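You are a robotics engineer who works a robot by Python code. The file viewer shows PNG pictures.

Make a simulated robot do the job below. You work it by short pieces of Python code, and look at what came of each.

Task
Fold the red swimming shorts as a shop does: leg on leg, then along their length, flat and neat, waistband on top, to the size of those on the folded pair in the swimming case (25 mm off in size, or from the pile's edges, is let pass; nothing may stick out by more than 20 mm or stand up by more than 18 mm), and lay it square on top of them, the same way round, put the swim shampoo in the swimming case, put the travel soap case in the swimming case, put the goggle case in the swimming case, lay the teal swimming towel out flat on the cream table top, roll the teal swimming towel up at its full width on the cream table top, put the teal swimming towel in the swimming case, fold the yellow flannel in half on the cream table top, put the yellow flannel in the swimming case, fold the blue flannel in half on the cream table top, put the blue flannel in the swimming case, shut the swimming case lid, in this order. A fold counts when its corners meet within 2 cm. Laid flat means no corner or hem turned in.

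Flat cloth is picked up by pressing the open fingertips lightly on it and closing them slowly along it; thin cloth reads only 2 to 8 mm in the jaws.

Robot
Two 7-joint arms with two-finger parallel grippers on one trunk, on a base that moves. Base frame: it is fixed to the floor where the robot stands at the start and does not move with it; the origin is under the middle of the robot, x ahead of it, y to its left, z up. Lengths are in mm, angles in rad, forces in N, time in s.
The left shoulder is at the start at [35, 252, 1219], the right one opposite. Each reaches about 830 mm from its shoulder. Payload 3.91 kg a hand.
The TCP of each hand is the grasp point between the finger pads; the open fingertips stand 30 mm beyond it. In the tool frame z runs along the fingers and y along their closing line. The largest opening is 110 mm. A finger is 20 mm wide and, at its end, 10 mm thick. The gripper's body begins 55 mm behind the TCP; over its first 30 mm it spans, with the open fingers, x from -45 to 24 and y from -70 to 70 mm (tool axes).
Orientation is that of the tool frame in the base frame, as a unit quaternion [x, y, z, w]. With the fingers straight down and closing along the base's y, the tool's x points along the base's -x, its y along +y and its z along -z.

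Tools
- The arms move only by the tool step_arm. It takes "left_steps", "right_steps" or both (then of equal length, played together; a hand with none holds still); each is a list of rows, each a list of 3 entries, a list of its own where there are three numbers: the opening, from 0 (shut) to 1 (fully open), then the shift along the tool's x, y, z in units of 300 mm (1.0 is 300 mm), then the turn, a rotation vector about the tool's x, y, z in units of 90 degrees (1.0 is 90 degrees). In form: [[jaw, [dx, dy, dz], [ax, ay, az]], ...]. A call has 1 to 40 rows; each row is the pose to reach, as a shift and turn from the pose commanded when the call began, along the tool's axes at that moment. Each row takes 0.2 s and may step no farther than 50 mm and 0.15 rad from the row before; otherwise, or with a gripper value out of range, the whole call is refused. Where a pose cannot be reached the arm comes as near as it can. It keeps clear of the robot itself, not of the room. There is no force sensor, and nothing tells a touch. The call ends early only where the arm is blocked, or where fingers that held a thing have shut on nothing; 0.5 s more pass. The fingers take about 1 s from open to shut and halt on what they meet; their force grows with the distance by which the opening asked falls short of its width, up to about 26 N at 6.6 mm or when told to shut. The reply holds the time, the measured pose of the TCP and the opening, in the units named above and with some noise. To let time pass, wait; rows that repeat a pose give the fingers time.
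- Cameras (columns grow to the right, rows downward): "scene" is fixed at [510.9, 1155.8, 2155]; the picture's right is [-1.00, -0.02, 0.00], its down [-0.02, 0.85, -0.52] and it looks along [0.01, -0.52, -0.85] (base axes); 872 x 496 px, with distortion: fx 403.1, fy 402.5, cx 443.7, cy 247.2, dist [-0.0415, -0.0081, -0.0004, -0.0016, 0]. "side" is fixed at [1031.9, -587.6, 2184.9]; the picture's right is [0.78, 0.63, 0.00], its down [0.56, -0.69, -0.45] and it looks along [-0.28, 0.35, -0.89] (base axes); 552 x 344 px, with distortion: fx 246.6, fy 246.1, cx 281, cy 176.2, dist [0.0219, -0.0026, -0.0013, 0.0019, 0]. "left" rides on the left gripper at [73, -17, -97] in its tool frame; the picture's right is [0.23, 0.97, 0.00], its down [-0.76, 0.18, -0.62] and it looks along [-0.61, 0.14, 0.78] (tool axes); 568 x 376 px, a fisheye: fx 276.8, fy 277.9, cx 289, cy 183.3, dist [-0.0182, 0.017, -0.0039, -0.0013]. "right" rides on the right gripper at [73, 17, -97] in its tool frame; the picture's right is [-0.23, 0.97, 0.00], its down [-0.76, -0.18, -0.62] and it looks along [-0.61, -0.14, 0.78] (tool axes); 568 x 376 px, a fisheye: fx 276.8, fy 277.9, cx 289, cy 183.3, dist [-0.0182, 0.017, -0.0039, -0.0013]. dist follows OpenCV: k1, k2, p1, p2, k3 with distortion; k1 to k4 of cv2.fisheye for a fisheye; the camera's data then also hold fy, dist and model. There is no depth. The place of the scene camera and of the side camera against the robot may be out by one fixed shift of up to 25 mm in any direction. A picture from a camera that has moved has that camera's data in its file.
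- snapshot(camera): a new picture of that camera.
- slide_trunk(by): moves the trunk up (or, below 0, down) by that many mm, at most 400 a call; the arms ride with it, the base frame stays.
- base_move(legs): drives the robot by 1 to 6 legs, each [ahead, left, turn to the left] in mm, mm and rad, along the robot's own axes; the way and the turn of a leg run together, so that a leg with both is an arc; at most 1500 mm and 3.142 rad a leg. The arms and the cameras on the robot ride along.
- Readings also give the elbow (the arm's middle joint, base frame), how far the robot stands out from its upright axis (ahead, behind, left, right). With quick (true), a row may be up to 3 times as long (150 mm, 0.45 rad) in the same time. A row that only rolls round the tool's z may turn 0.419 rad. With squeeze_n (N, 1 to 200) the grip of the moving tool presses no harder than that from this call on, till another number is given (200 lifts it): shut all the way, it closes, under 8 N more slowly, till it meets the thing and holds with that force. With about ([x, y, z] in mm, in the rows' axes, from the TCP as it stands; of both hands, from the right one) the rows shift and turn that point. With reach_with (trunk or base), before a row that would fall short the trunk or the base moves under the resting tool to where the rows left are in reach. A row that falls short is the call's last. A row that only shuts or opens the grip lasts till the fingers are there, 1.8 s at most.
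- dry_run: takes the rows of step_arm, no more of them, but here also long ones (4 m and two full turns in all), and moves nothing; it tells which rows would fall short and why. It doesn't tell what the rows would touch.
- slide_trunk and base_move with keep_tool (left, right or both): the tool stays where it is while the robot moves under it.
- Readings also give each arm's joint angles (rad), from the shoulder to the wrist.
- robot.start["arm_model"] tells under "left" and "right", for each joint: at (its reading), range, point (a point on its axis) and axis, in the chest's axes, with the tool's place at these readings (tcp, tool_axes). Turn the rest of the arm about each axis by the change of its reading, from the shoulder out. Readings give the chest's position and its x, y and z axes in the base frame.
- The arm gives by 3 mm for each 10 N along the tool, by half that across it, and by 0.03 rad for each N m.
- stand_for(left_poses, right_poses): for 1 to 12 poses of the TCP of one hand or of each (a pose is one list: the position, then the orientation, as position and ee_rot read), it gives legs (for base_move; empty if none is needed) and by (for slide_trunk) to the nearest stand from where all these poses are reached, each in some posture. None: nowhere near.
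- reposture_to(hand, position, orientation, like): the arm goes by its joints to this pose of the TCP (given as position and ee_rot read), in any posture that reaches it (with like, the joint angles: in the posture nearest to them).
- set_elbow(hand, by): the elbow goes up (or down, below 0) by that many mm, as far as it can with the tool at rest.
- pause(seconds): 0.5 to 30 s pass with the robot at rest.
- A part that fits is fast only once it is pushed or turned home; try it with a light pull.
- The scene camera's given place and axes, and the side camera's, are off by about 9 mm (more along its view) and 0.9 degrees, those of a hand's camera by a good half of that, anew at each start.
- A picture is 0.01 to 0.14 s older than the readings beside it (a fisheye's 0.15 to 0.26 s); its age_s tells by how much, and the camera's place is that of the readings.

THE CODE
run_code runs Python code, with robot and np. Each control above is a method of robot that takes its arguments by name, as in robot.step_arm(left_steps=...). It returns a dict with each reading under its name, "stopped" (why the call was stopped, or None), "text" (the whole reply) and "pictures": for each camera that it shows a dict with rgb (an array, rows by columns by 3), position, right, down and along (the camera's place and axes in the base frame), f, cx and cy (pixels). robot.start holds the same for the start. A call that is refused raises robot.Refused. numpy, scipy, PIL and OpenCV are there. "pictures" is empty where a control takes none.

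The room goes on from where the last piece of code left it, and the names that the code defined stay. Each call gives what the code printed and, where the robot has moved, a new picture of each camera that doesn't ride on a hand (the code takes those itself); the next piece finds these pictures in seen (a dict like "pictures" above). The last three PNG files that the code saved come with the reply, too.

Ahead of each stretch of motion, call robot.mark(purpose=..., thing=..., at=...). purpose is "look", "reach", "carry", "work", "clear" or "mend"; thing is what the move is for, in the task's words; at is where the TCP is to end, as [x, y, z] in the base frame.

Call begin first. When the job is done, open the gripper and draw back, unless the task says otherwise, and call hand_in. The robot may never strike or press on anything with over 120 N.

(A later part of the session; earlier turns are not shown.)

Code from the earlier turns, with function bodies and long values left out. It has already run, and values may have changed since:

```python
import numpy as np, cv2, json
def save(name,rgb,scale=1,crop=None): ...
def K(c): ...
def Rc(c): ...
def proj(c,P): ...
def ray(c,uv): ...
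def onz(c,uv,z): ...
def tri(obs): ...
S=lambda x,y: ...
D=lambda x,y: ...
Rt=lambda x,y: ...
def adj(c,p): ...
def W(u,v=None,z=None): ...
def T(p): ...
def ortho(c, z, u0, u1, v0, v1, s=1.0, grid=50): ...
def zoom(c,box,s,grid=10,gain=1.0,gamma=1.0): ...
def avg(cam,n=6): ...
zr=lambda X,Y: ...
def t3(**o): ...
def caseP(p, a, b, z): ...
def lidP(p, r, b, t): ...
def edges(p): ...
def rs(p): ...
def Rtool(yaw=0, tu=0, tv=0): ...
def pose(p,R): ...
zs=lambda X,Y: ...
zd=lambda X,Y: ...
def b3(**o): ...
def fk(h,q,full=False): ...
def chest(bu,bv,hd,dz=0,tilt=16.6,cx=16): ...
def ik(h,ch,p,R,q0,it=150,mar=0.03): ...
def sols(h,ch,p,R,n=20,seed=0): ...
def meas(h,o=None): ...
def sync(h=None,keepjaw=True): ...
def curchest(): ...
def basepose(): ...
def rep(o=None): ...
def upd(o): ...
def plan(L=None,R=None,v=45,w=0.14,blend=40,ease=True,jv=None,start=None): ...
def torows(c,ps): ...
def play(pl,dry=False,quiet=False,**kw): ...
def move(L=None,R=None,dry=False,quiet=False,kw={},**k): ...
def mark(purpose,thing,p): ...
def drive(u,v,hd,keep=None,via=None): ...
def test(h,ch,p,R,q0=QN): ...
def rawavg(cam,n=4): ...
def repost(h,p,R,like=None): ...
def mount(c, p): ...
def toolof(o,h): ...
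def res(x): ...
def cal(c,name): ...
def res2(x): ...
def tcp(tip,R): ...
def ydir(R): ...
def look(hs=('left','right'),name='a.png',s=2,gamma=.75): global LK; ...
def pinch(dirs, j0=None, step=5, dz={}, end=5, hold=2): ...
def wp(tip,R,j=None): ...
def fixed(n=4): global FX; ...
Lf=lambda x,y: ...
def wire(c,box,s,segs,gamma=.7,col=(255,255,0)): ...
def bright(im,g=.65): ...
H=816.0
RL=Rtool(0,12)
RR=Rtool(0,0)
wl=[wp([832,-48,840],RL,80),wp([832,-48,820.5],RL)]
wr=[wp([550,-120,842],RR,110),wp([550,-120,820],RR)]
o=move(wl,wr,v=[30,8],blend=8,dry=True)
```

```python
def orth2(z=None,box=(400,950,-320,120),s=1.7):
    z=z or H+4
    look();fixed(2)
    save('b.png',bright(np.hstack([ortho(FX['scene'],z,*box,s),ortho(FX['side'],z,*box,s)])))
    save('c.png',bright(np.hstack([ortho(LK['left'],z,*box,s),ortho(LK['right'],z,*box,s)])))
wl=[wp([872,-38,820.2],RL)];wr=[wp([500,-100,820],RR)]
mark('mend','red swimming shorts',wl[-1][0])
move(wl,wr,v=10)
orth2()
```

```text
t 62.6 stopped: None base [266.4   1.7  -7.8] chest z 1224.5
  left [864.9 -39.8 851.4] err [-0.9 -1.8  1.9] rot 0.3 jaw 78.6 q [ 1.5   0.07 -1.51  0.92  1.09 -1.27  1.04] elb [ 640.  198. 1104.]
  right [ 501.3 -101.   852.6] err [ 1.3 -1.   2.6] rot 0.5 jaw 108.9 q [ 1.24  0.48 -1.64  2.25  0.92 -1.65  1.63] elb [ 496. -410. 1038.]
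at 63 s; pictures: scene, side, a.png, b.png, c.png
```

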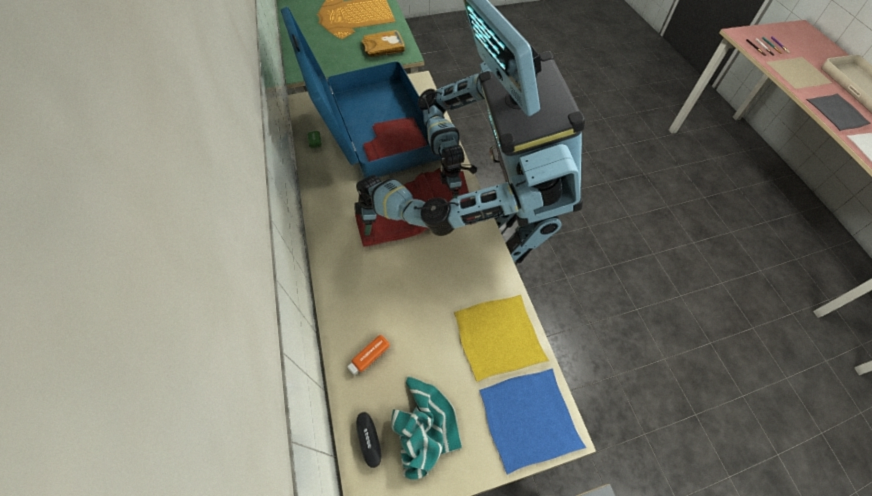

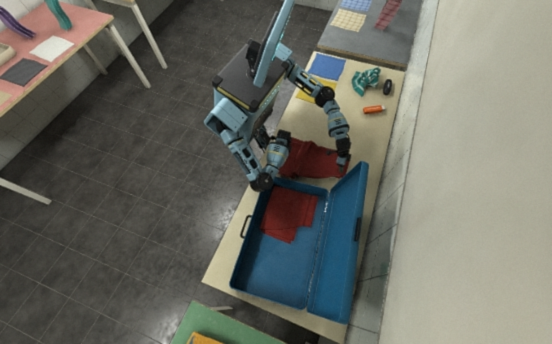

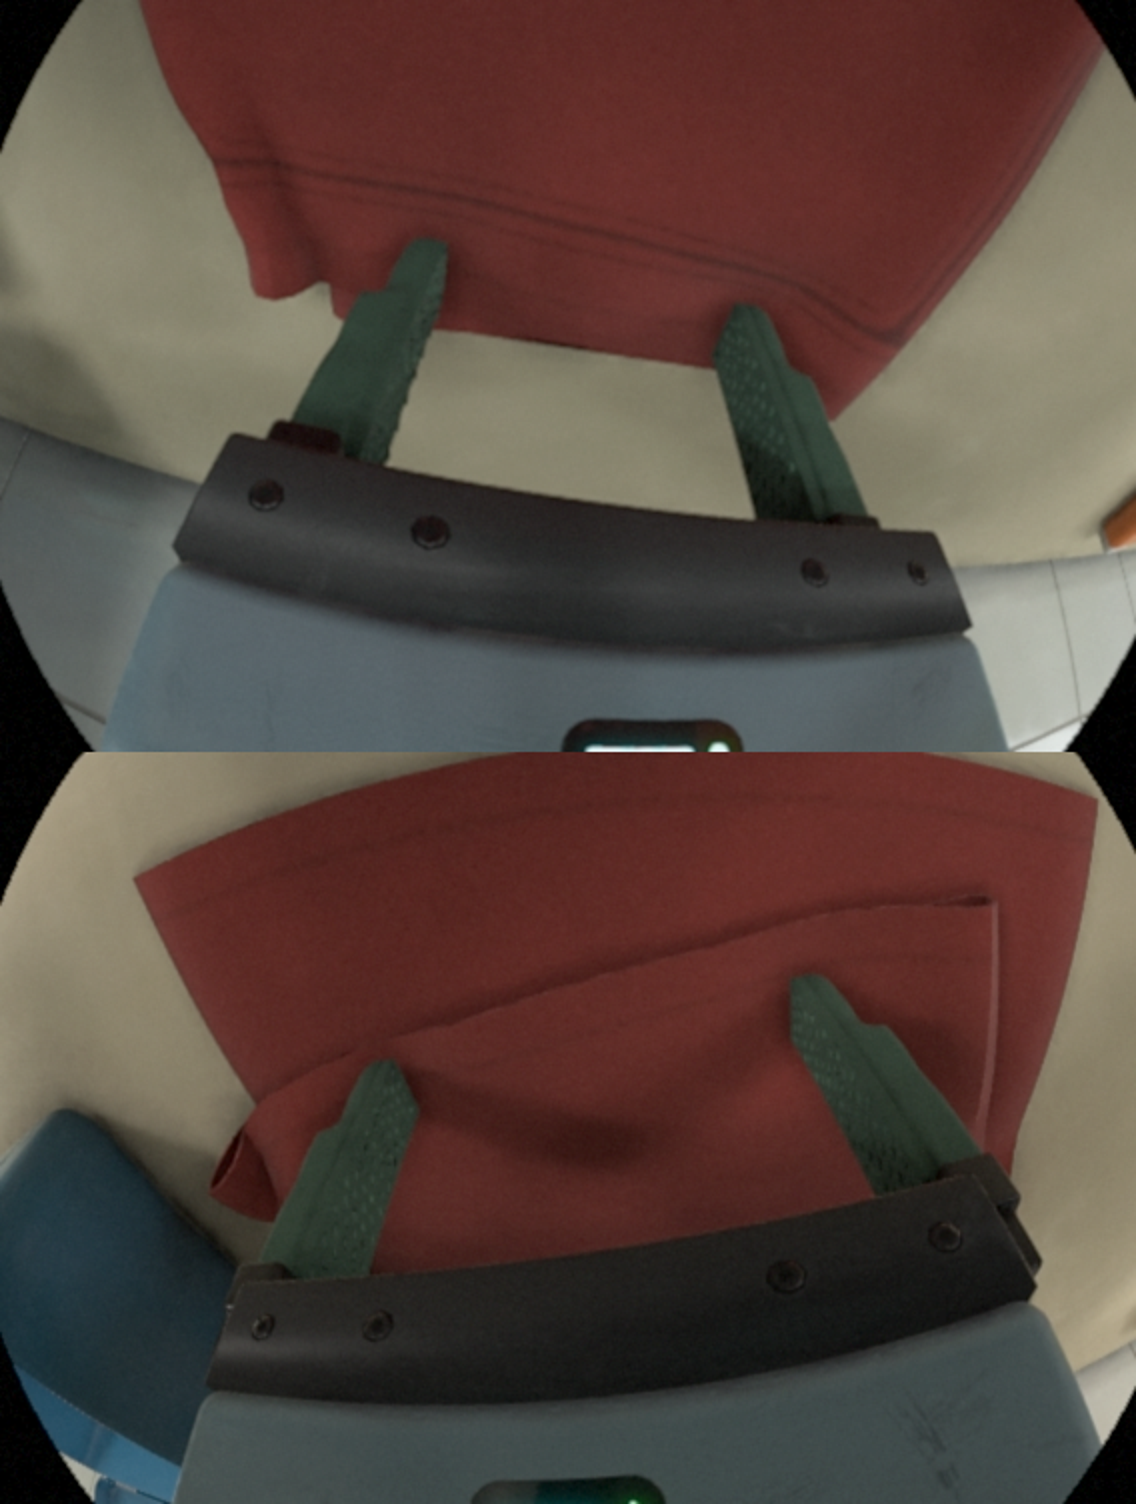

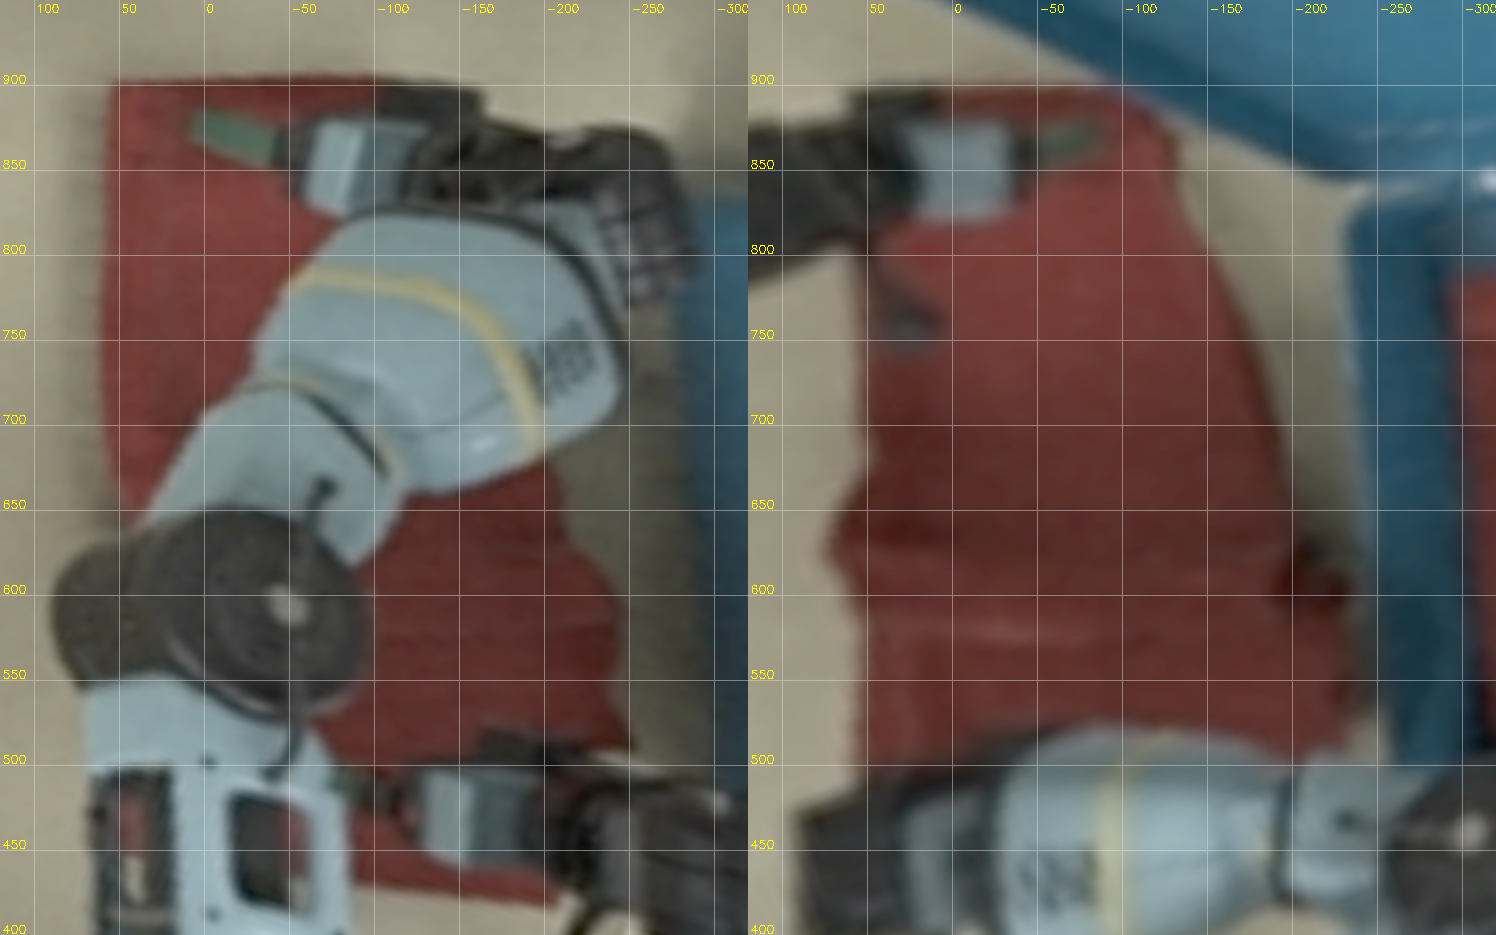

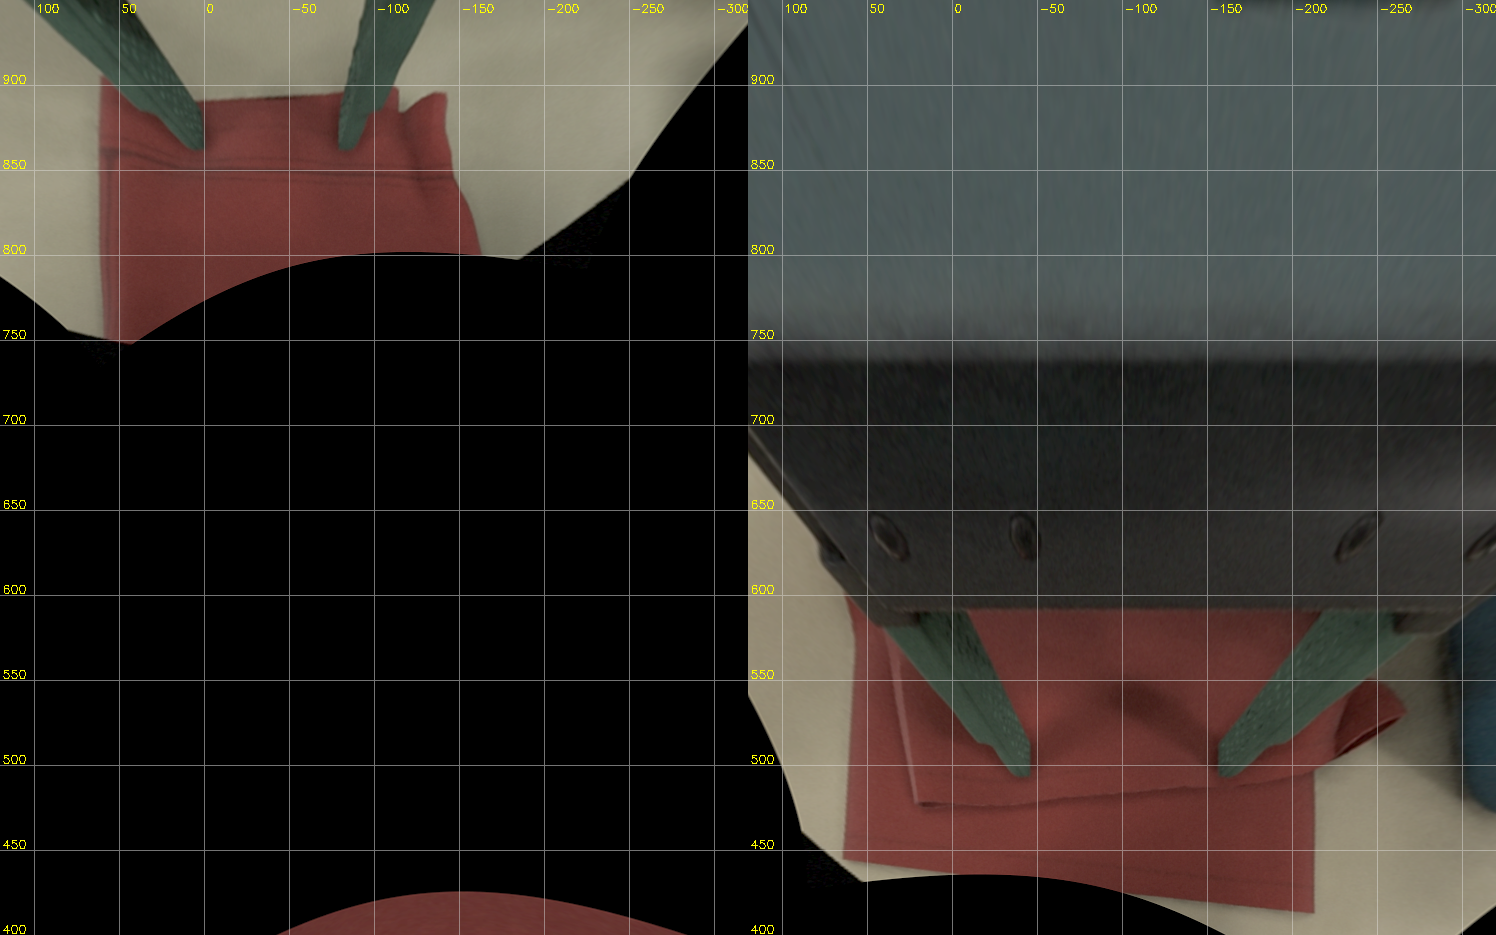

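```python
wl=[wp([876,-36,820],RL),wp([884,-26,819.7],RL)]
wr=[wp([476,-101,820.3],RR),wp([432,-72,820.3],Rtool(-2))]
o=move(wl,wr,v=10,dry=True)
if 'every row' in o['text']:
    mark('mend','red swimming shorts',wr[-1][0])
    move(wl,wr,v=10)
    orth2(box=(370,950,-320,120))
```

```text
DRY 9 rows: every row is in reach
t 64.7 stopped: None base [266.4   1.7  -7.8] chest z 1223.9
  left [876.8 -29.1 851.1] err [-0.9 -3.1  2.1] rot 0.4 jaw 78.7 q [ 1.51  0.07 -1.5   0.88  1.09 -1.26  1.  ] elb [ 642.  200. 1104.]
  right [433.9 -73.1 852.6] err [ 1.9 -1.1  2.3] rot 0.5 jaw 108.9 q [ 1.15  0.36 -1.72  2.35  0.81 -1.77  1.86] elb [ 490. -373. 1005.]
at 65 s; pictures: scene, side, a.png, b.png, c.png
```

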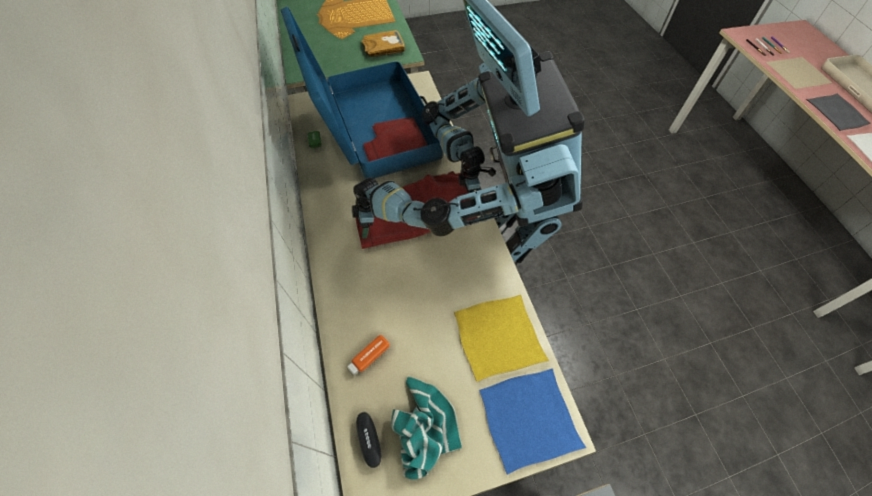

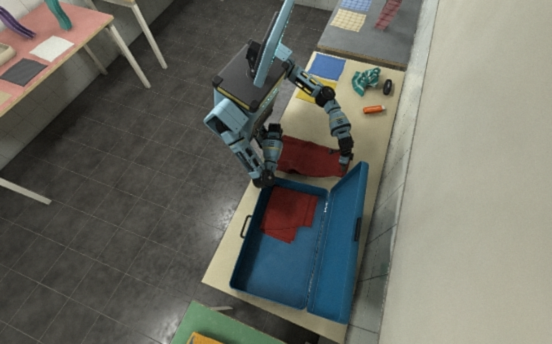

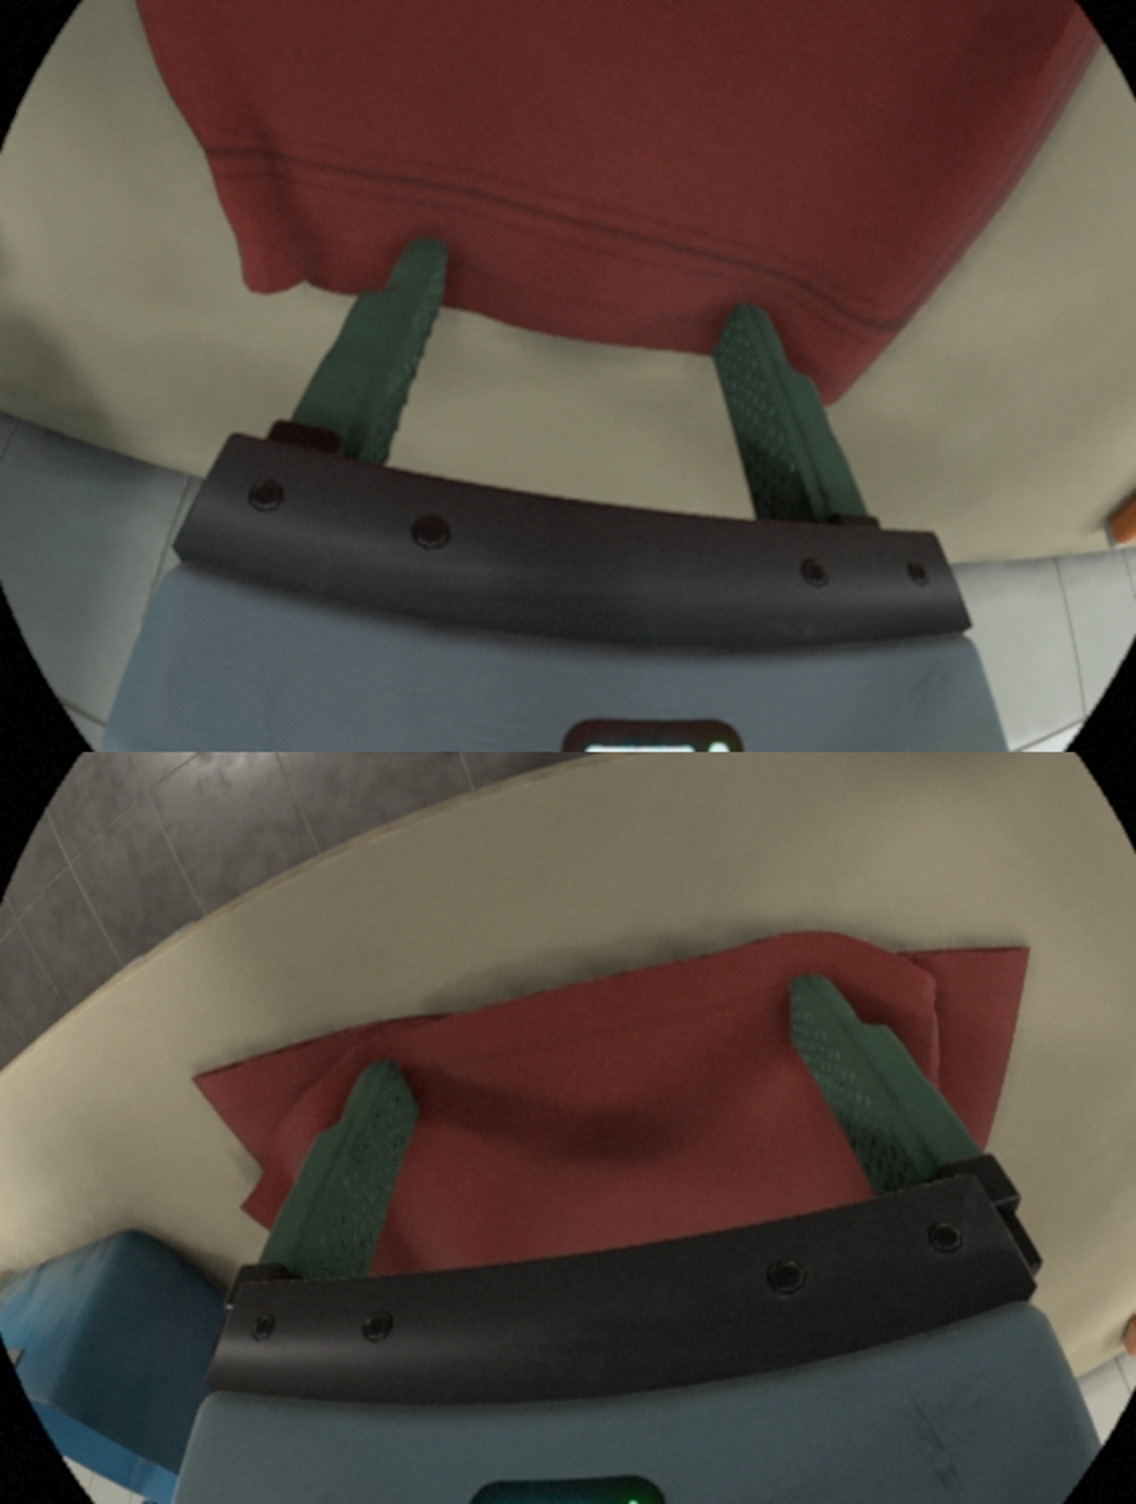

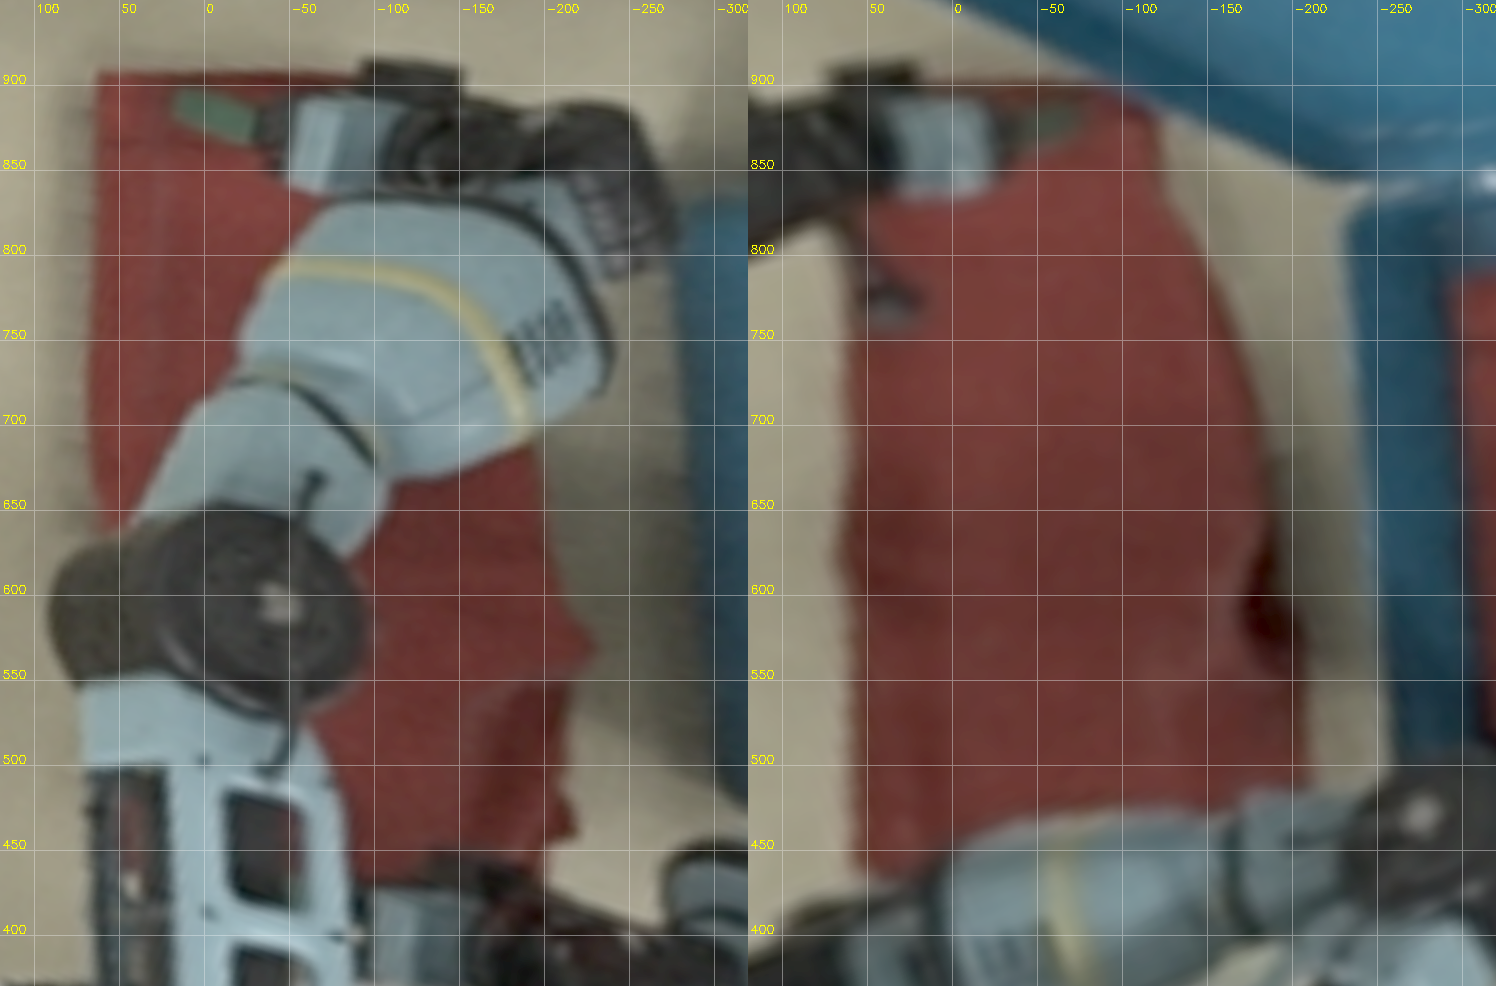

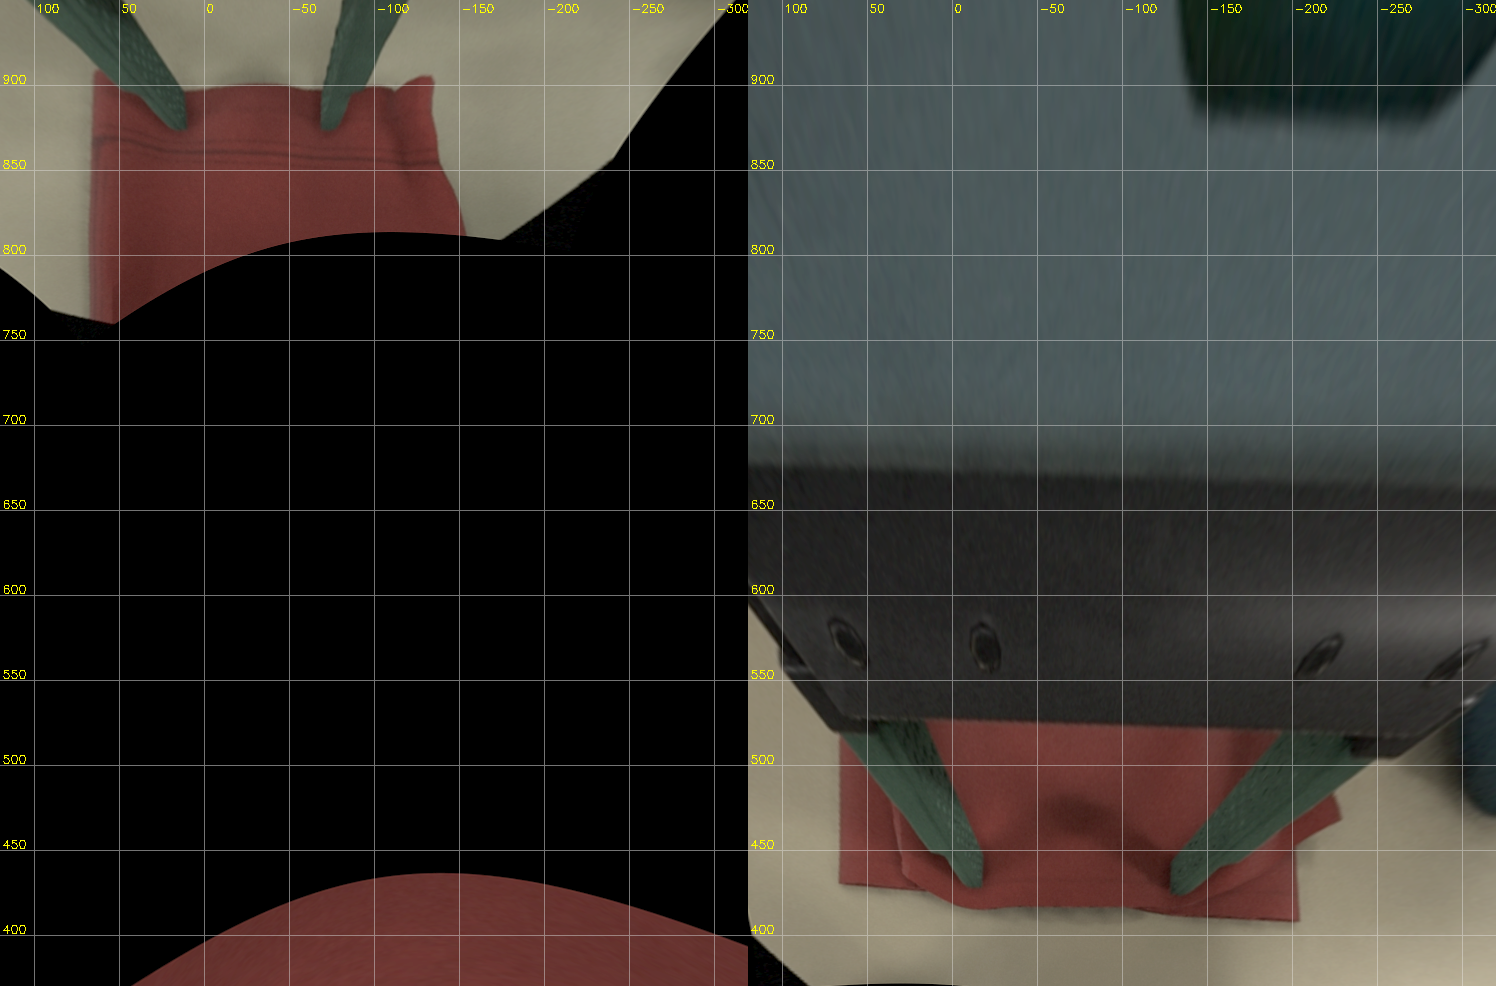

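```python
wl=[wp([882,-26,850],RL),wp([790,-30,960],Rtool(0,5))]
wr=[wp([434,-72,850],Rtool(-2,-3)),wp([520,-110,960],Rtool(0,-8))]
o=move(wl,wr,v=40,blend=15,dry=True)
if 'every row' in o['text']:
    mark('clear','red swimming shorts',wr[-1][0])
    move(wl,wr,v=40,blend=15)
    orth2(box=(370,950,-320,120))
```

```text
DRY 6 rows: every row is in reach
t 66.4 stopped: None base [266.4   1.7  -7.8] chest z 1224.2
  left [786.9 -30.7 989.7] err [-0.5 -0.7 -0.2] rot 0.4 jaw 78.6 q [ 1.67  0.24 -1.41  1.43  1.28 -1.64  1.29] elb [ 660.  256. 1159.]
  right [ 524.5 -111.1  990.4] err [ 0.3 -1.1  0.7] rot 0.3 jaw 108.9 q [ 1.56  0.48 -1.43  2.29  1.51 -1.73  1.65] elb [ 541. -417. 1132.]
at 66 s; pictures: scene, side, a.png, b.png, c.png
```

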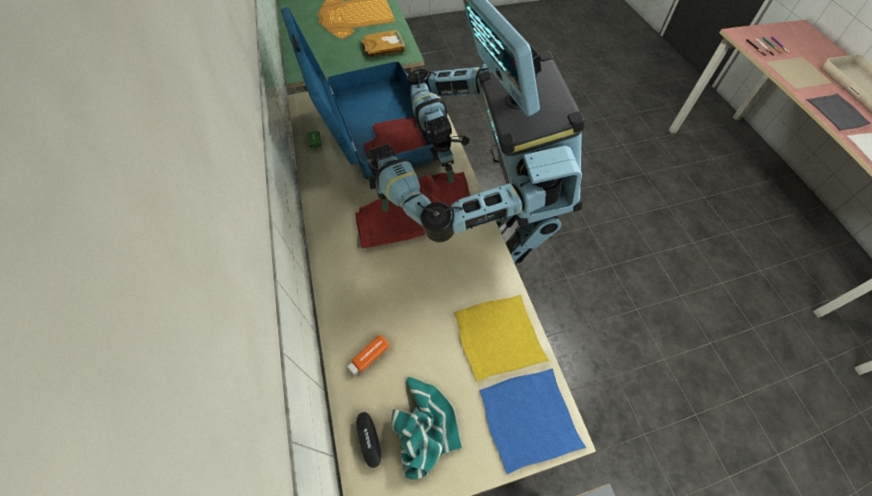

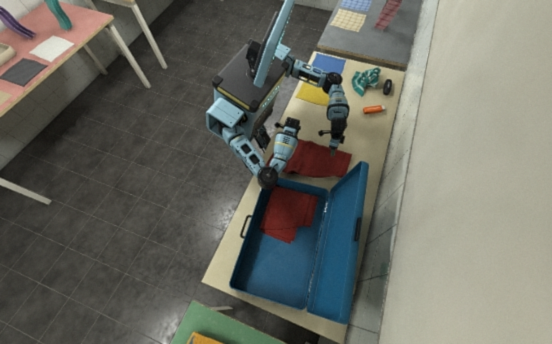

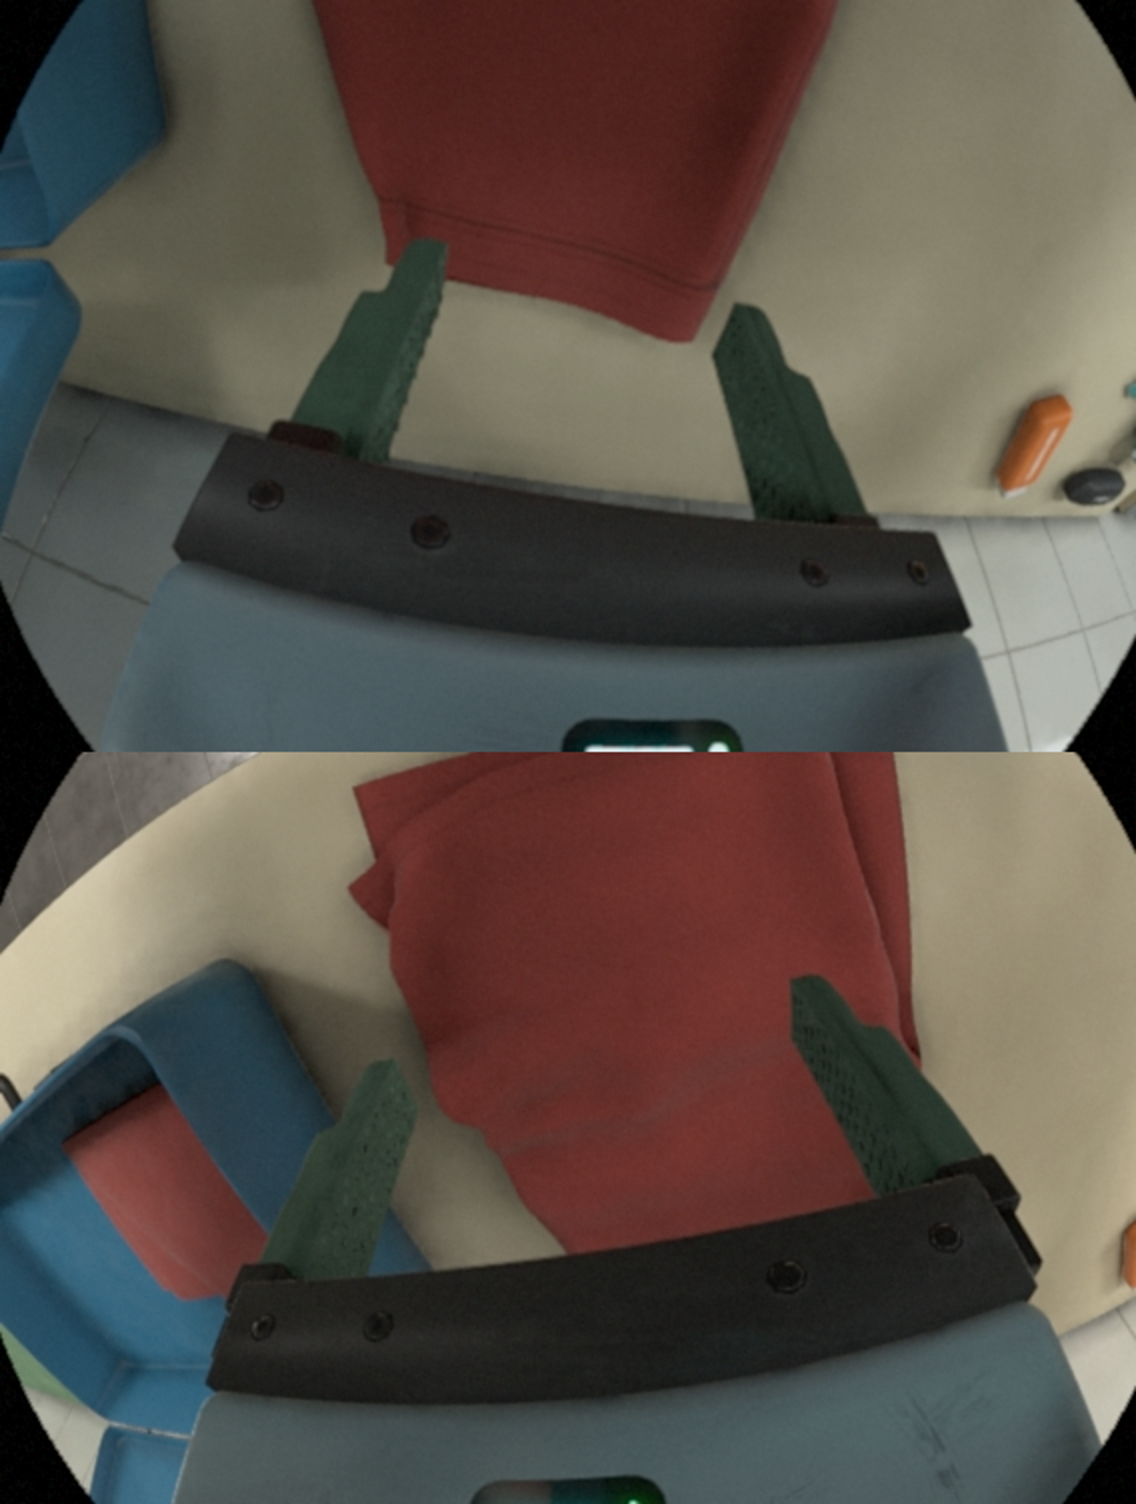

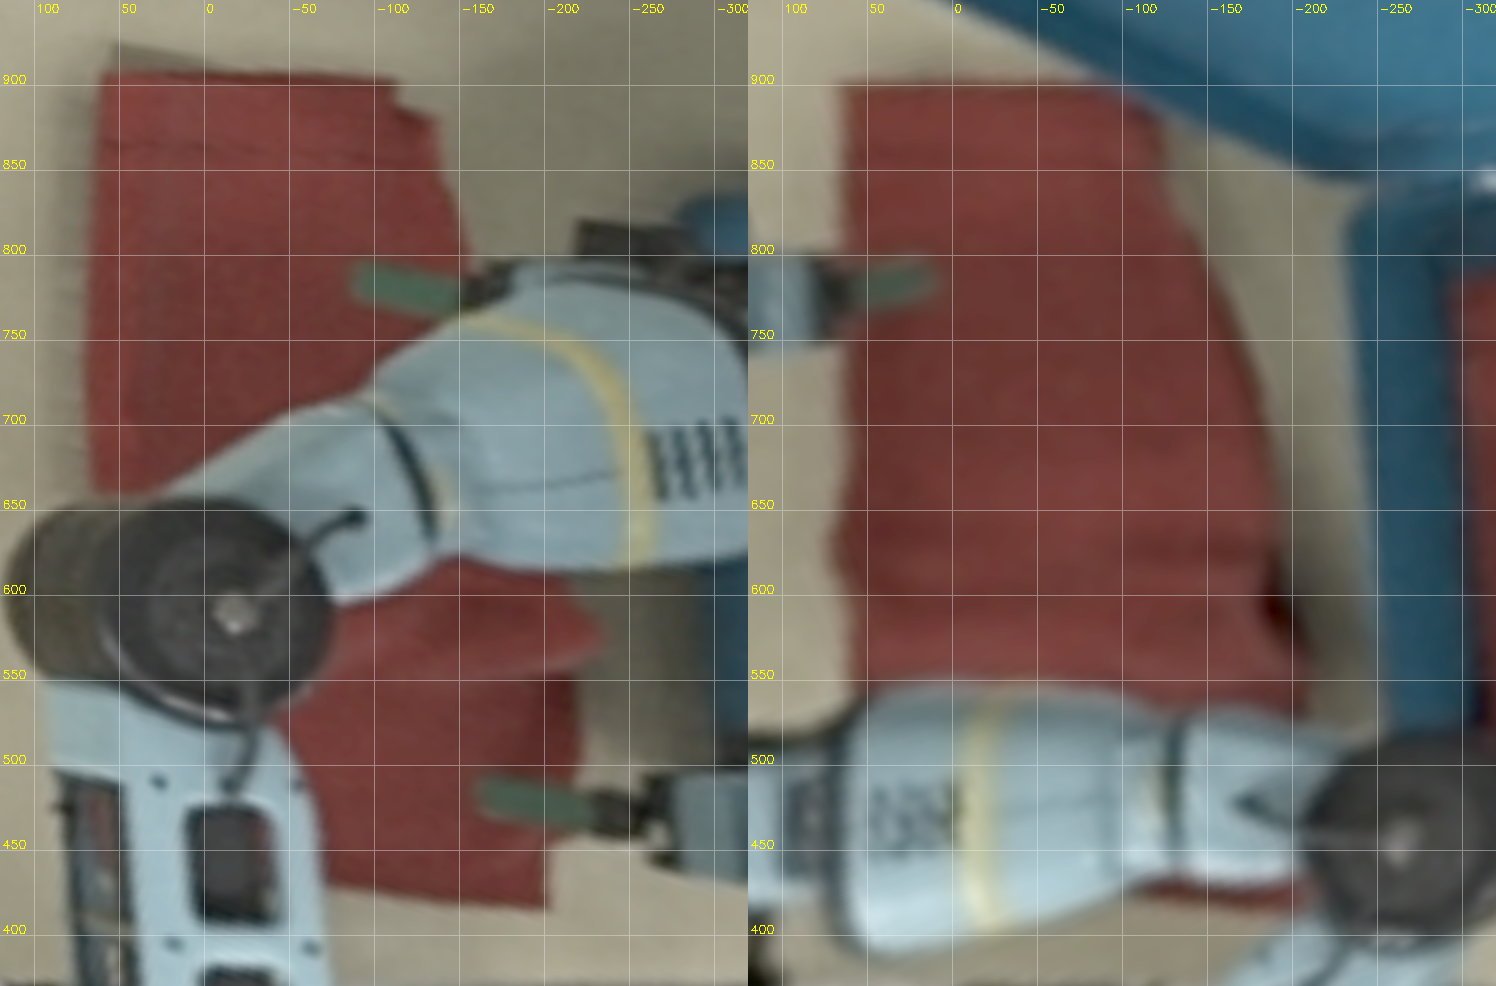

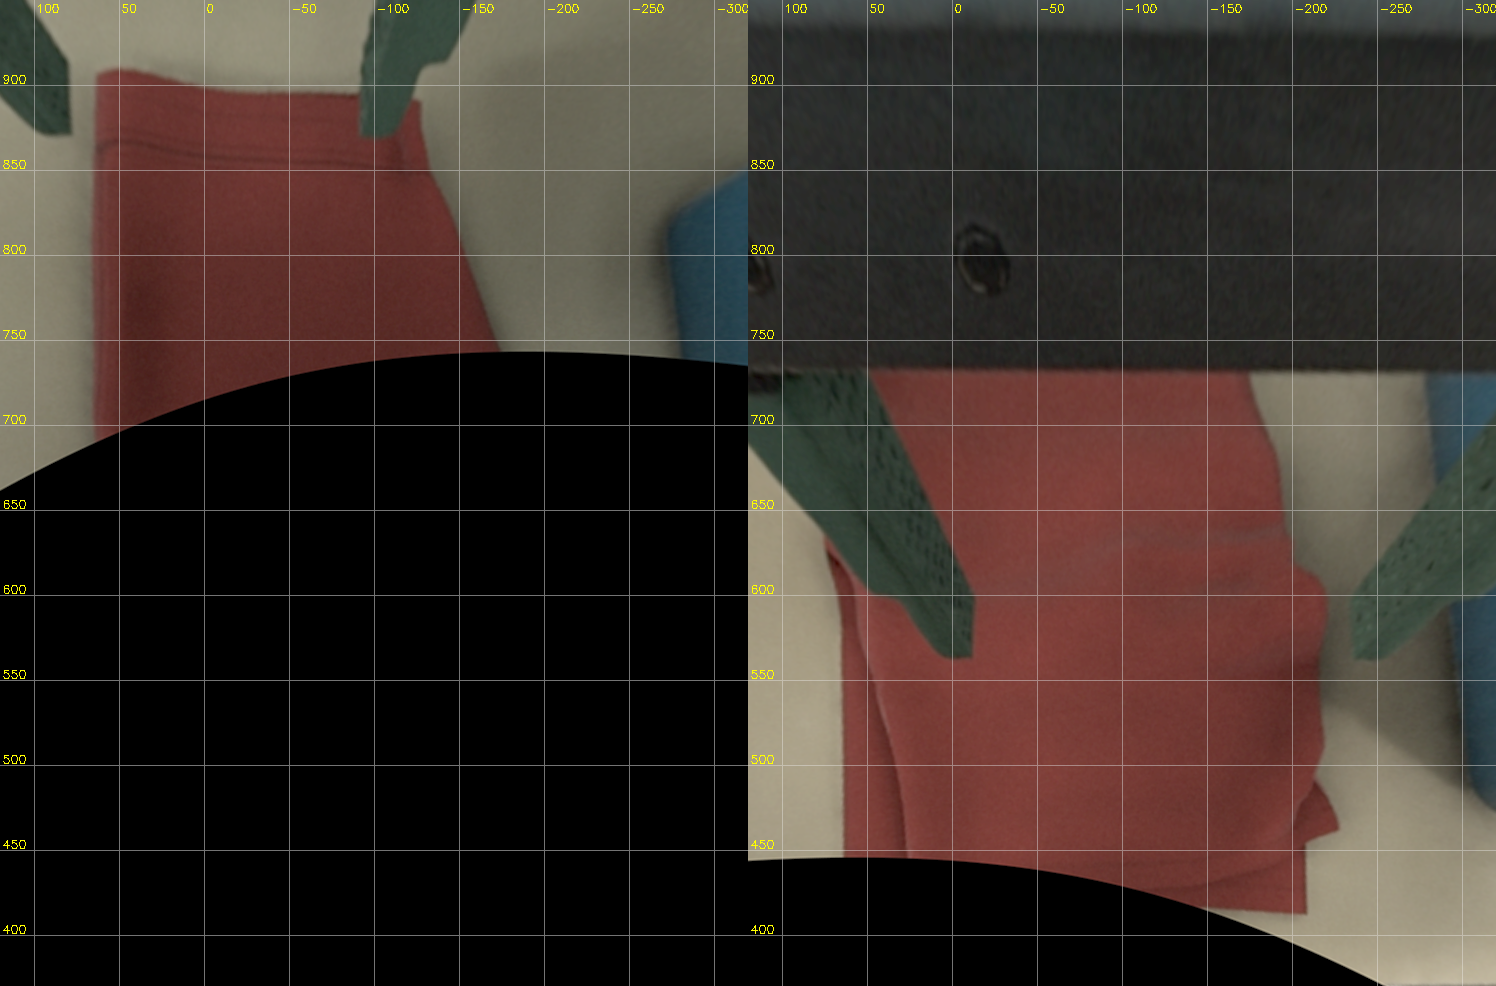

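```python
fixed(8)
save('a.png',zoom(FX['scene'],(340,100,450,190),12,gamma=.6))
save('b.png',zoom(FX['side'],(250,170,340,250),14,gamma=.6))
save('c.png',zoom(LK['right'],(10,90,190,300),6,gamma=.6))
```

```text
at 66 s; pictures: a.png, b.png, c.png
```

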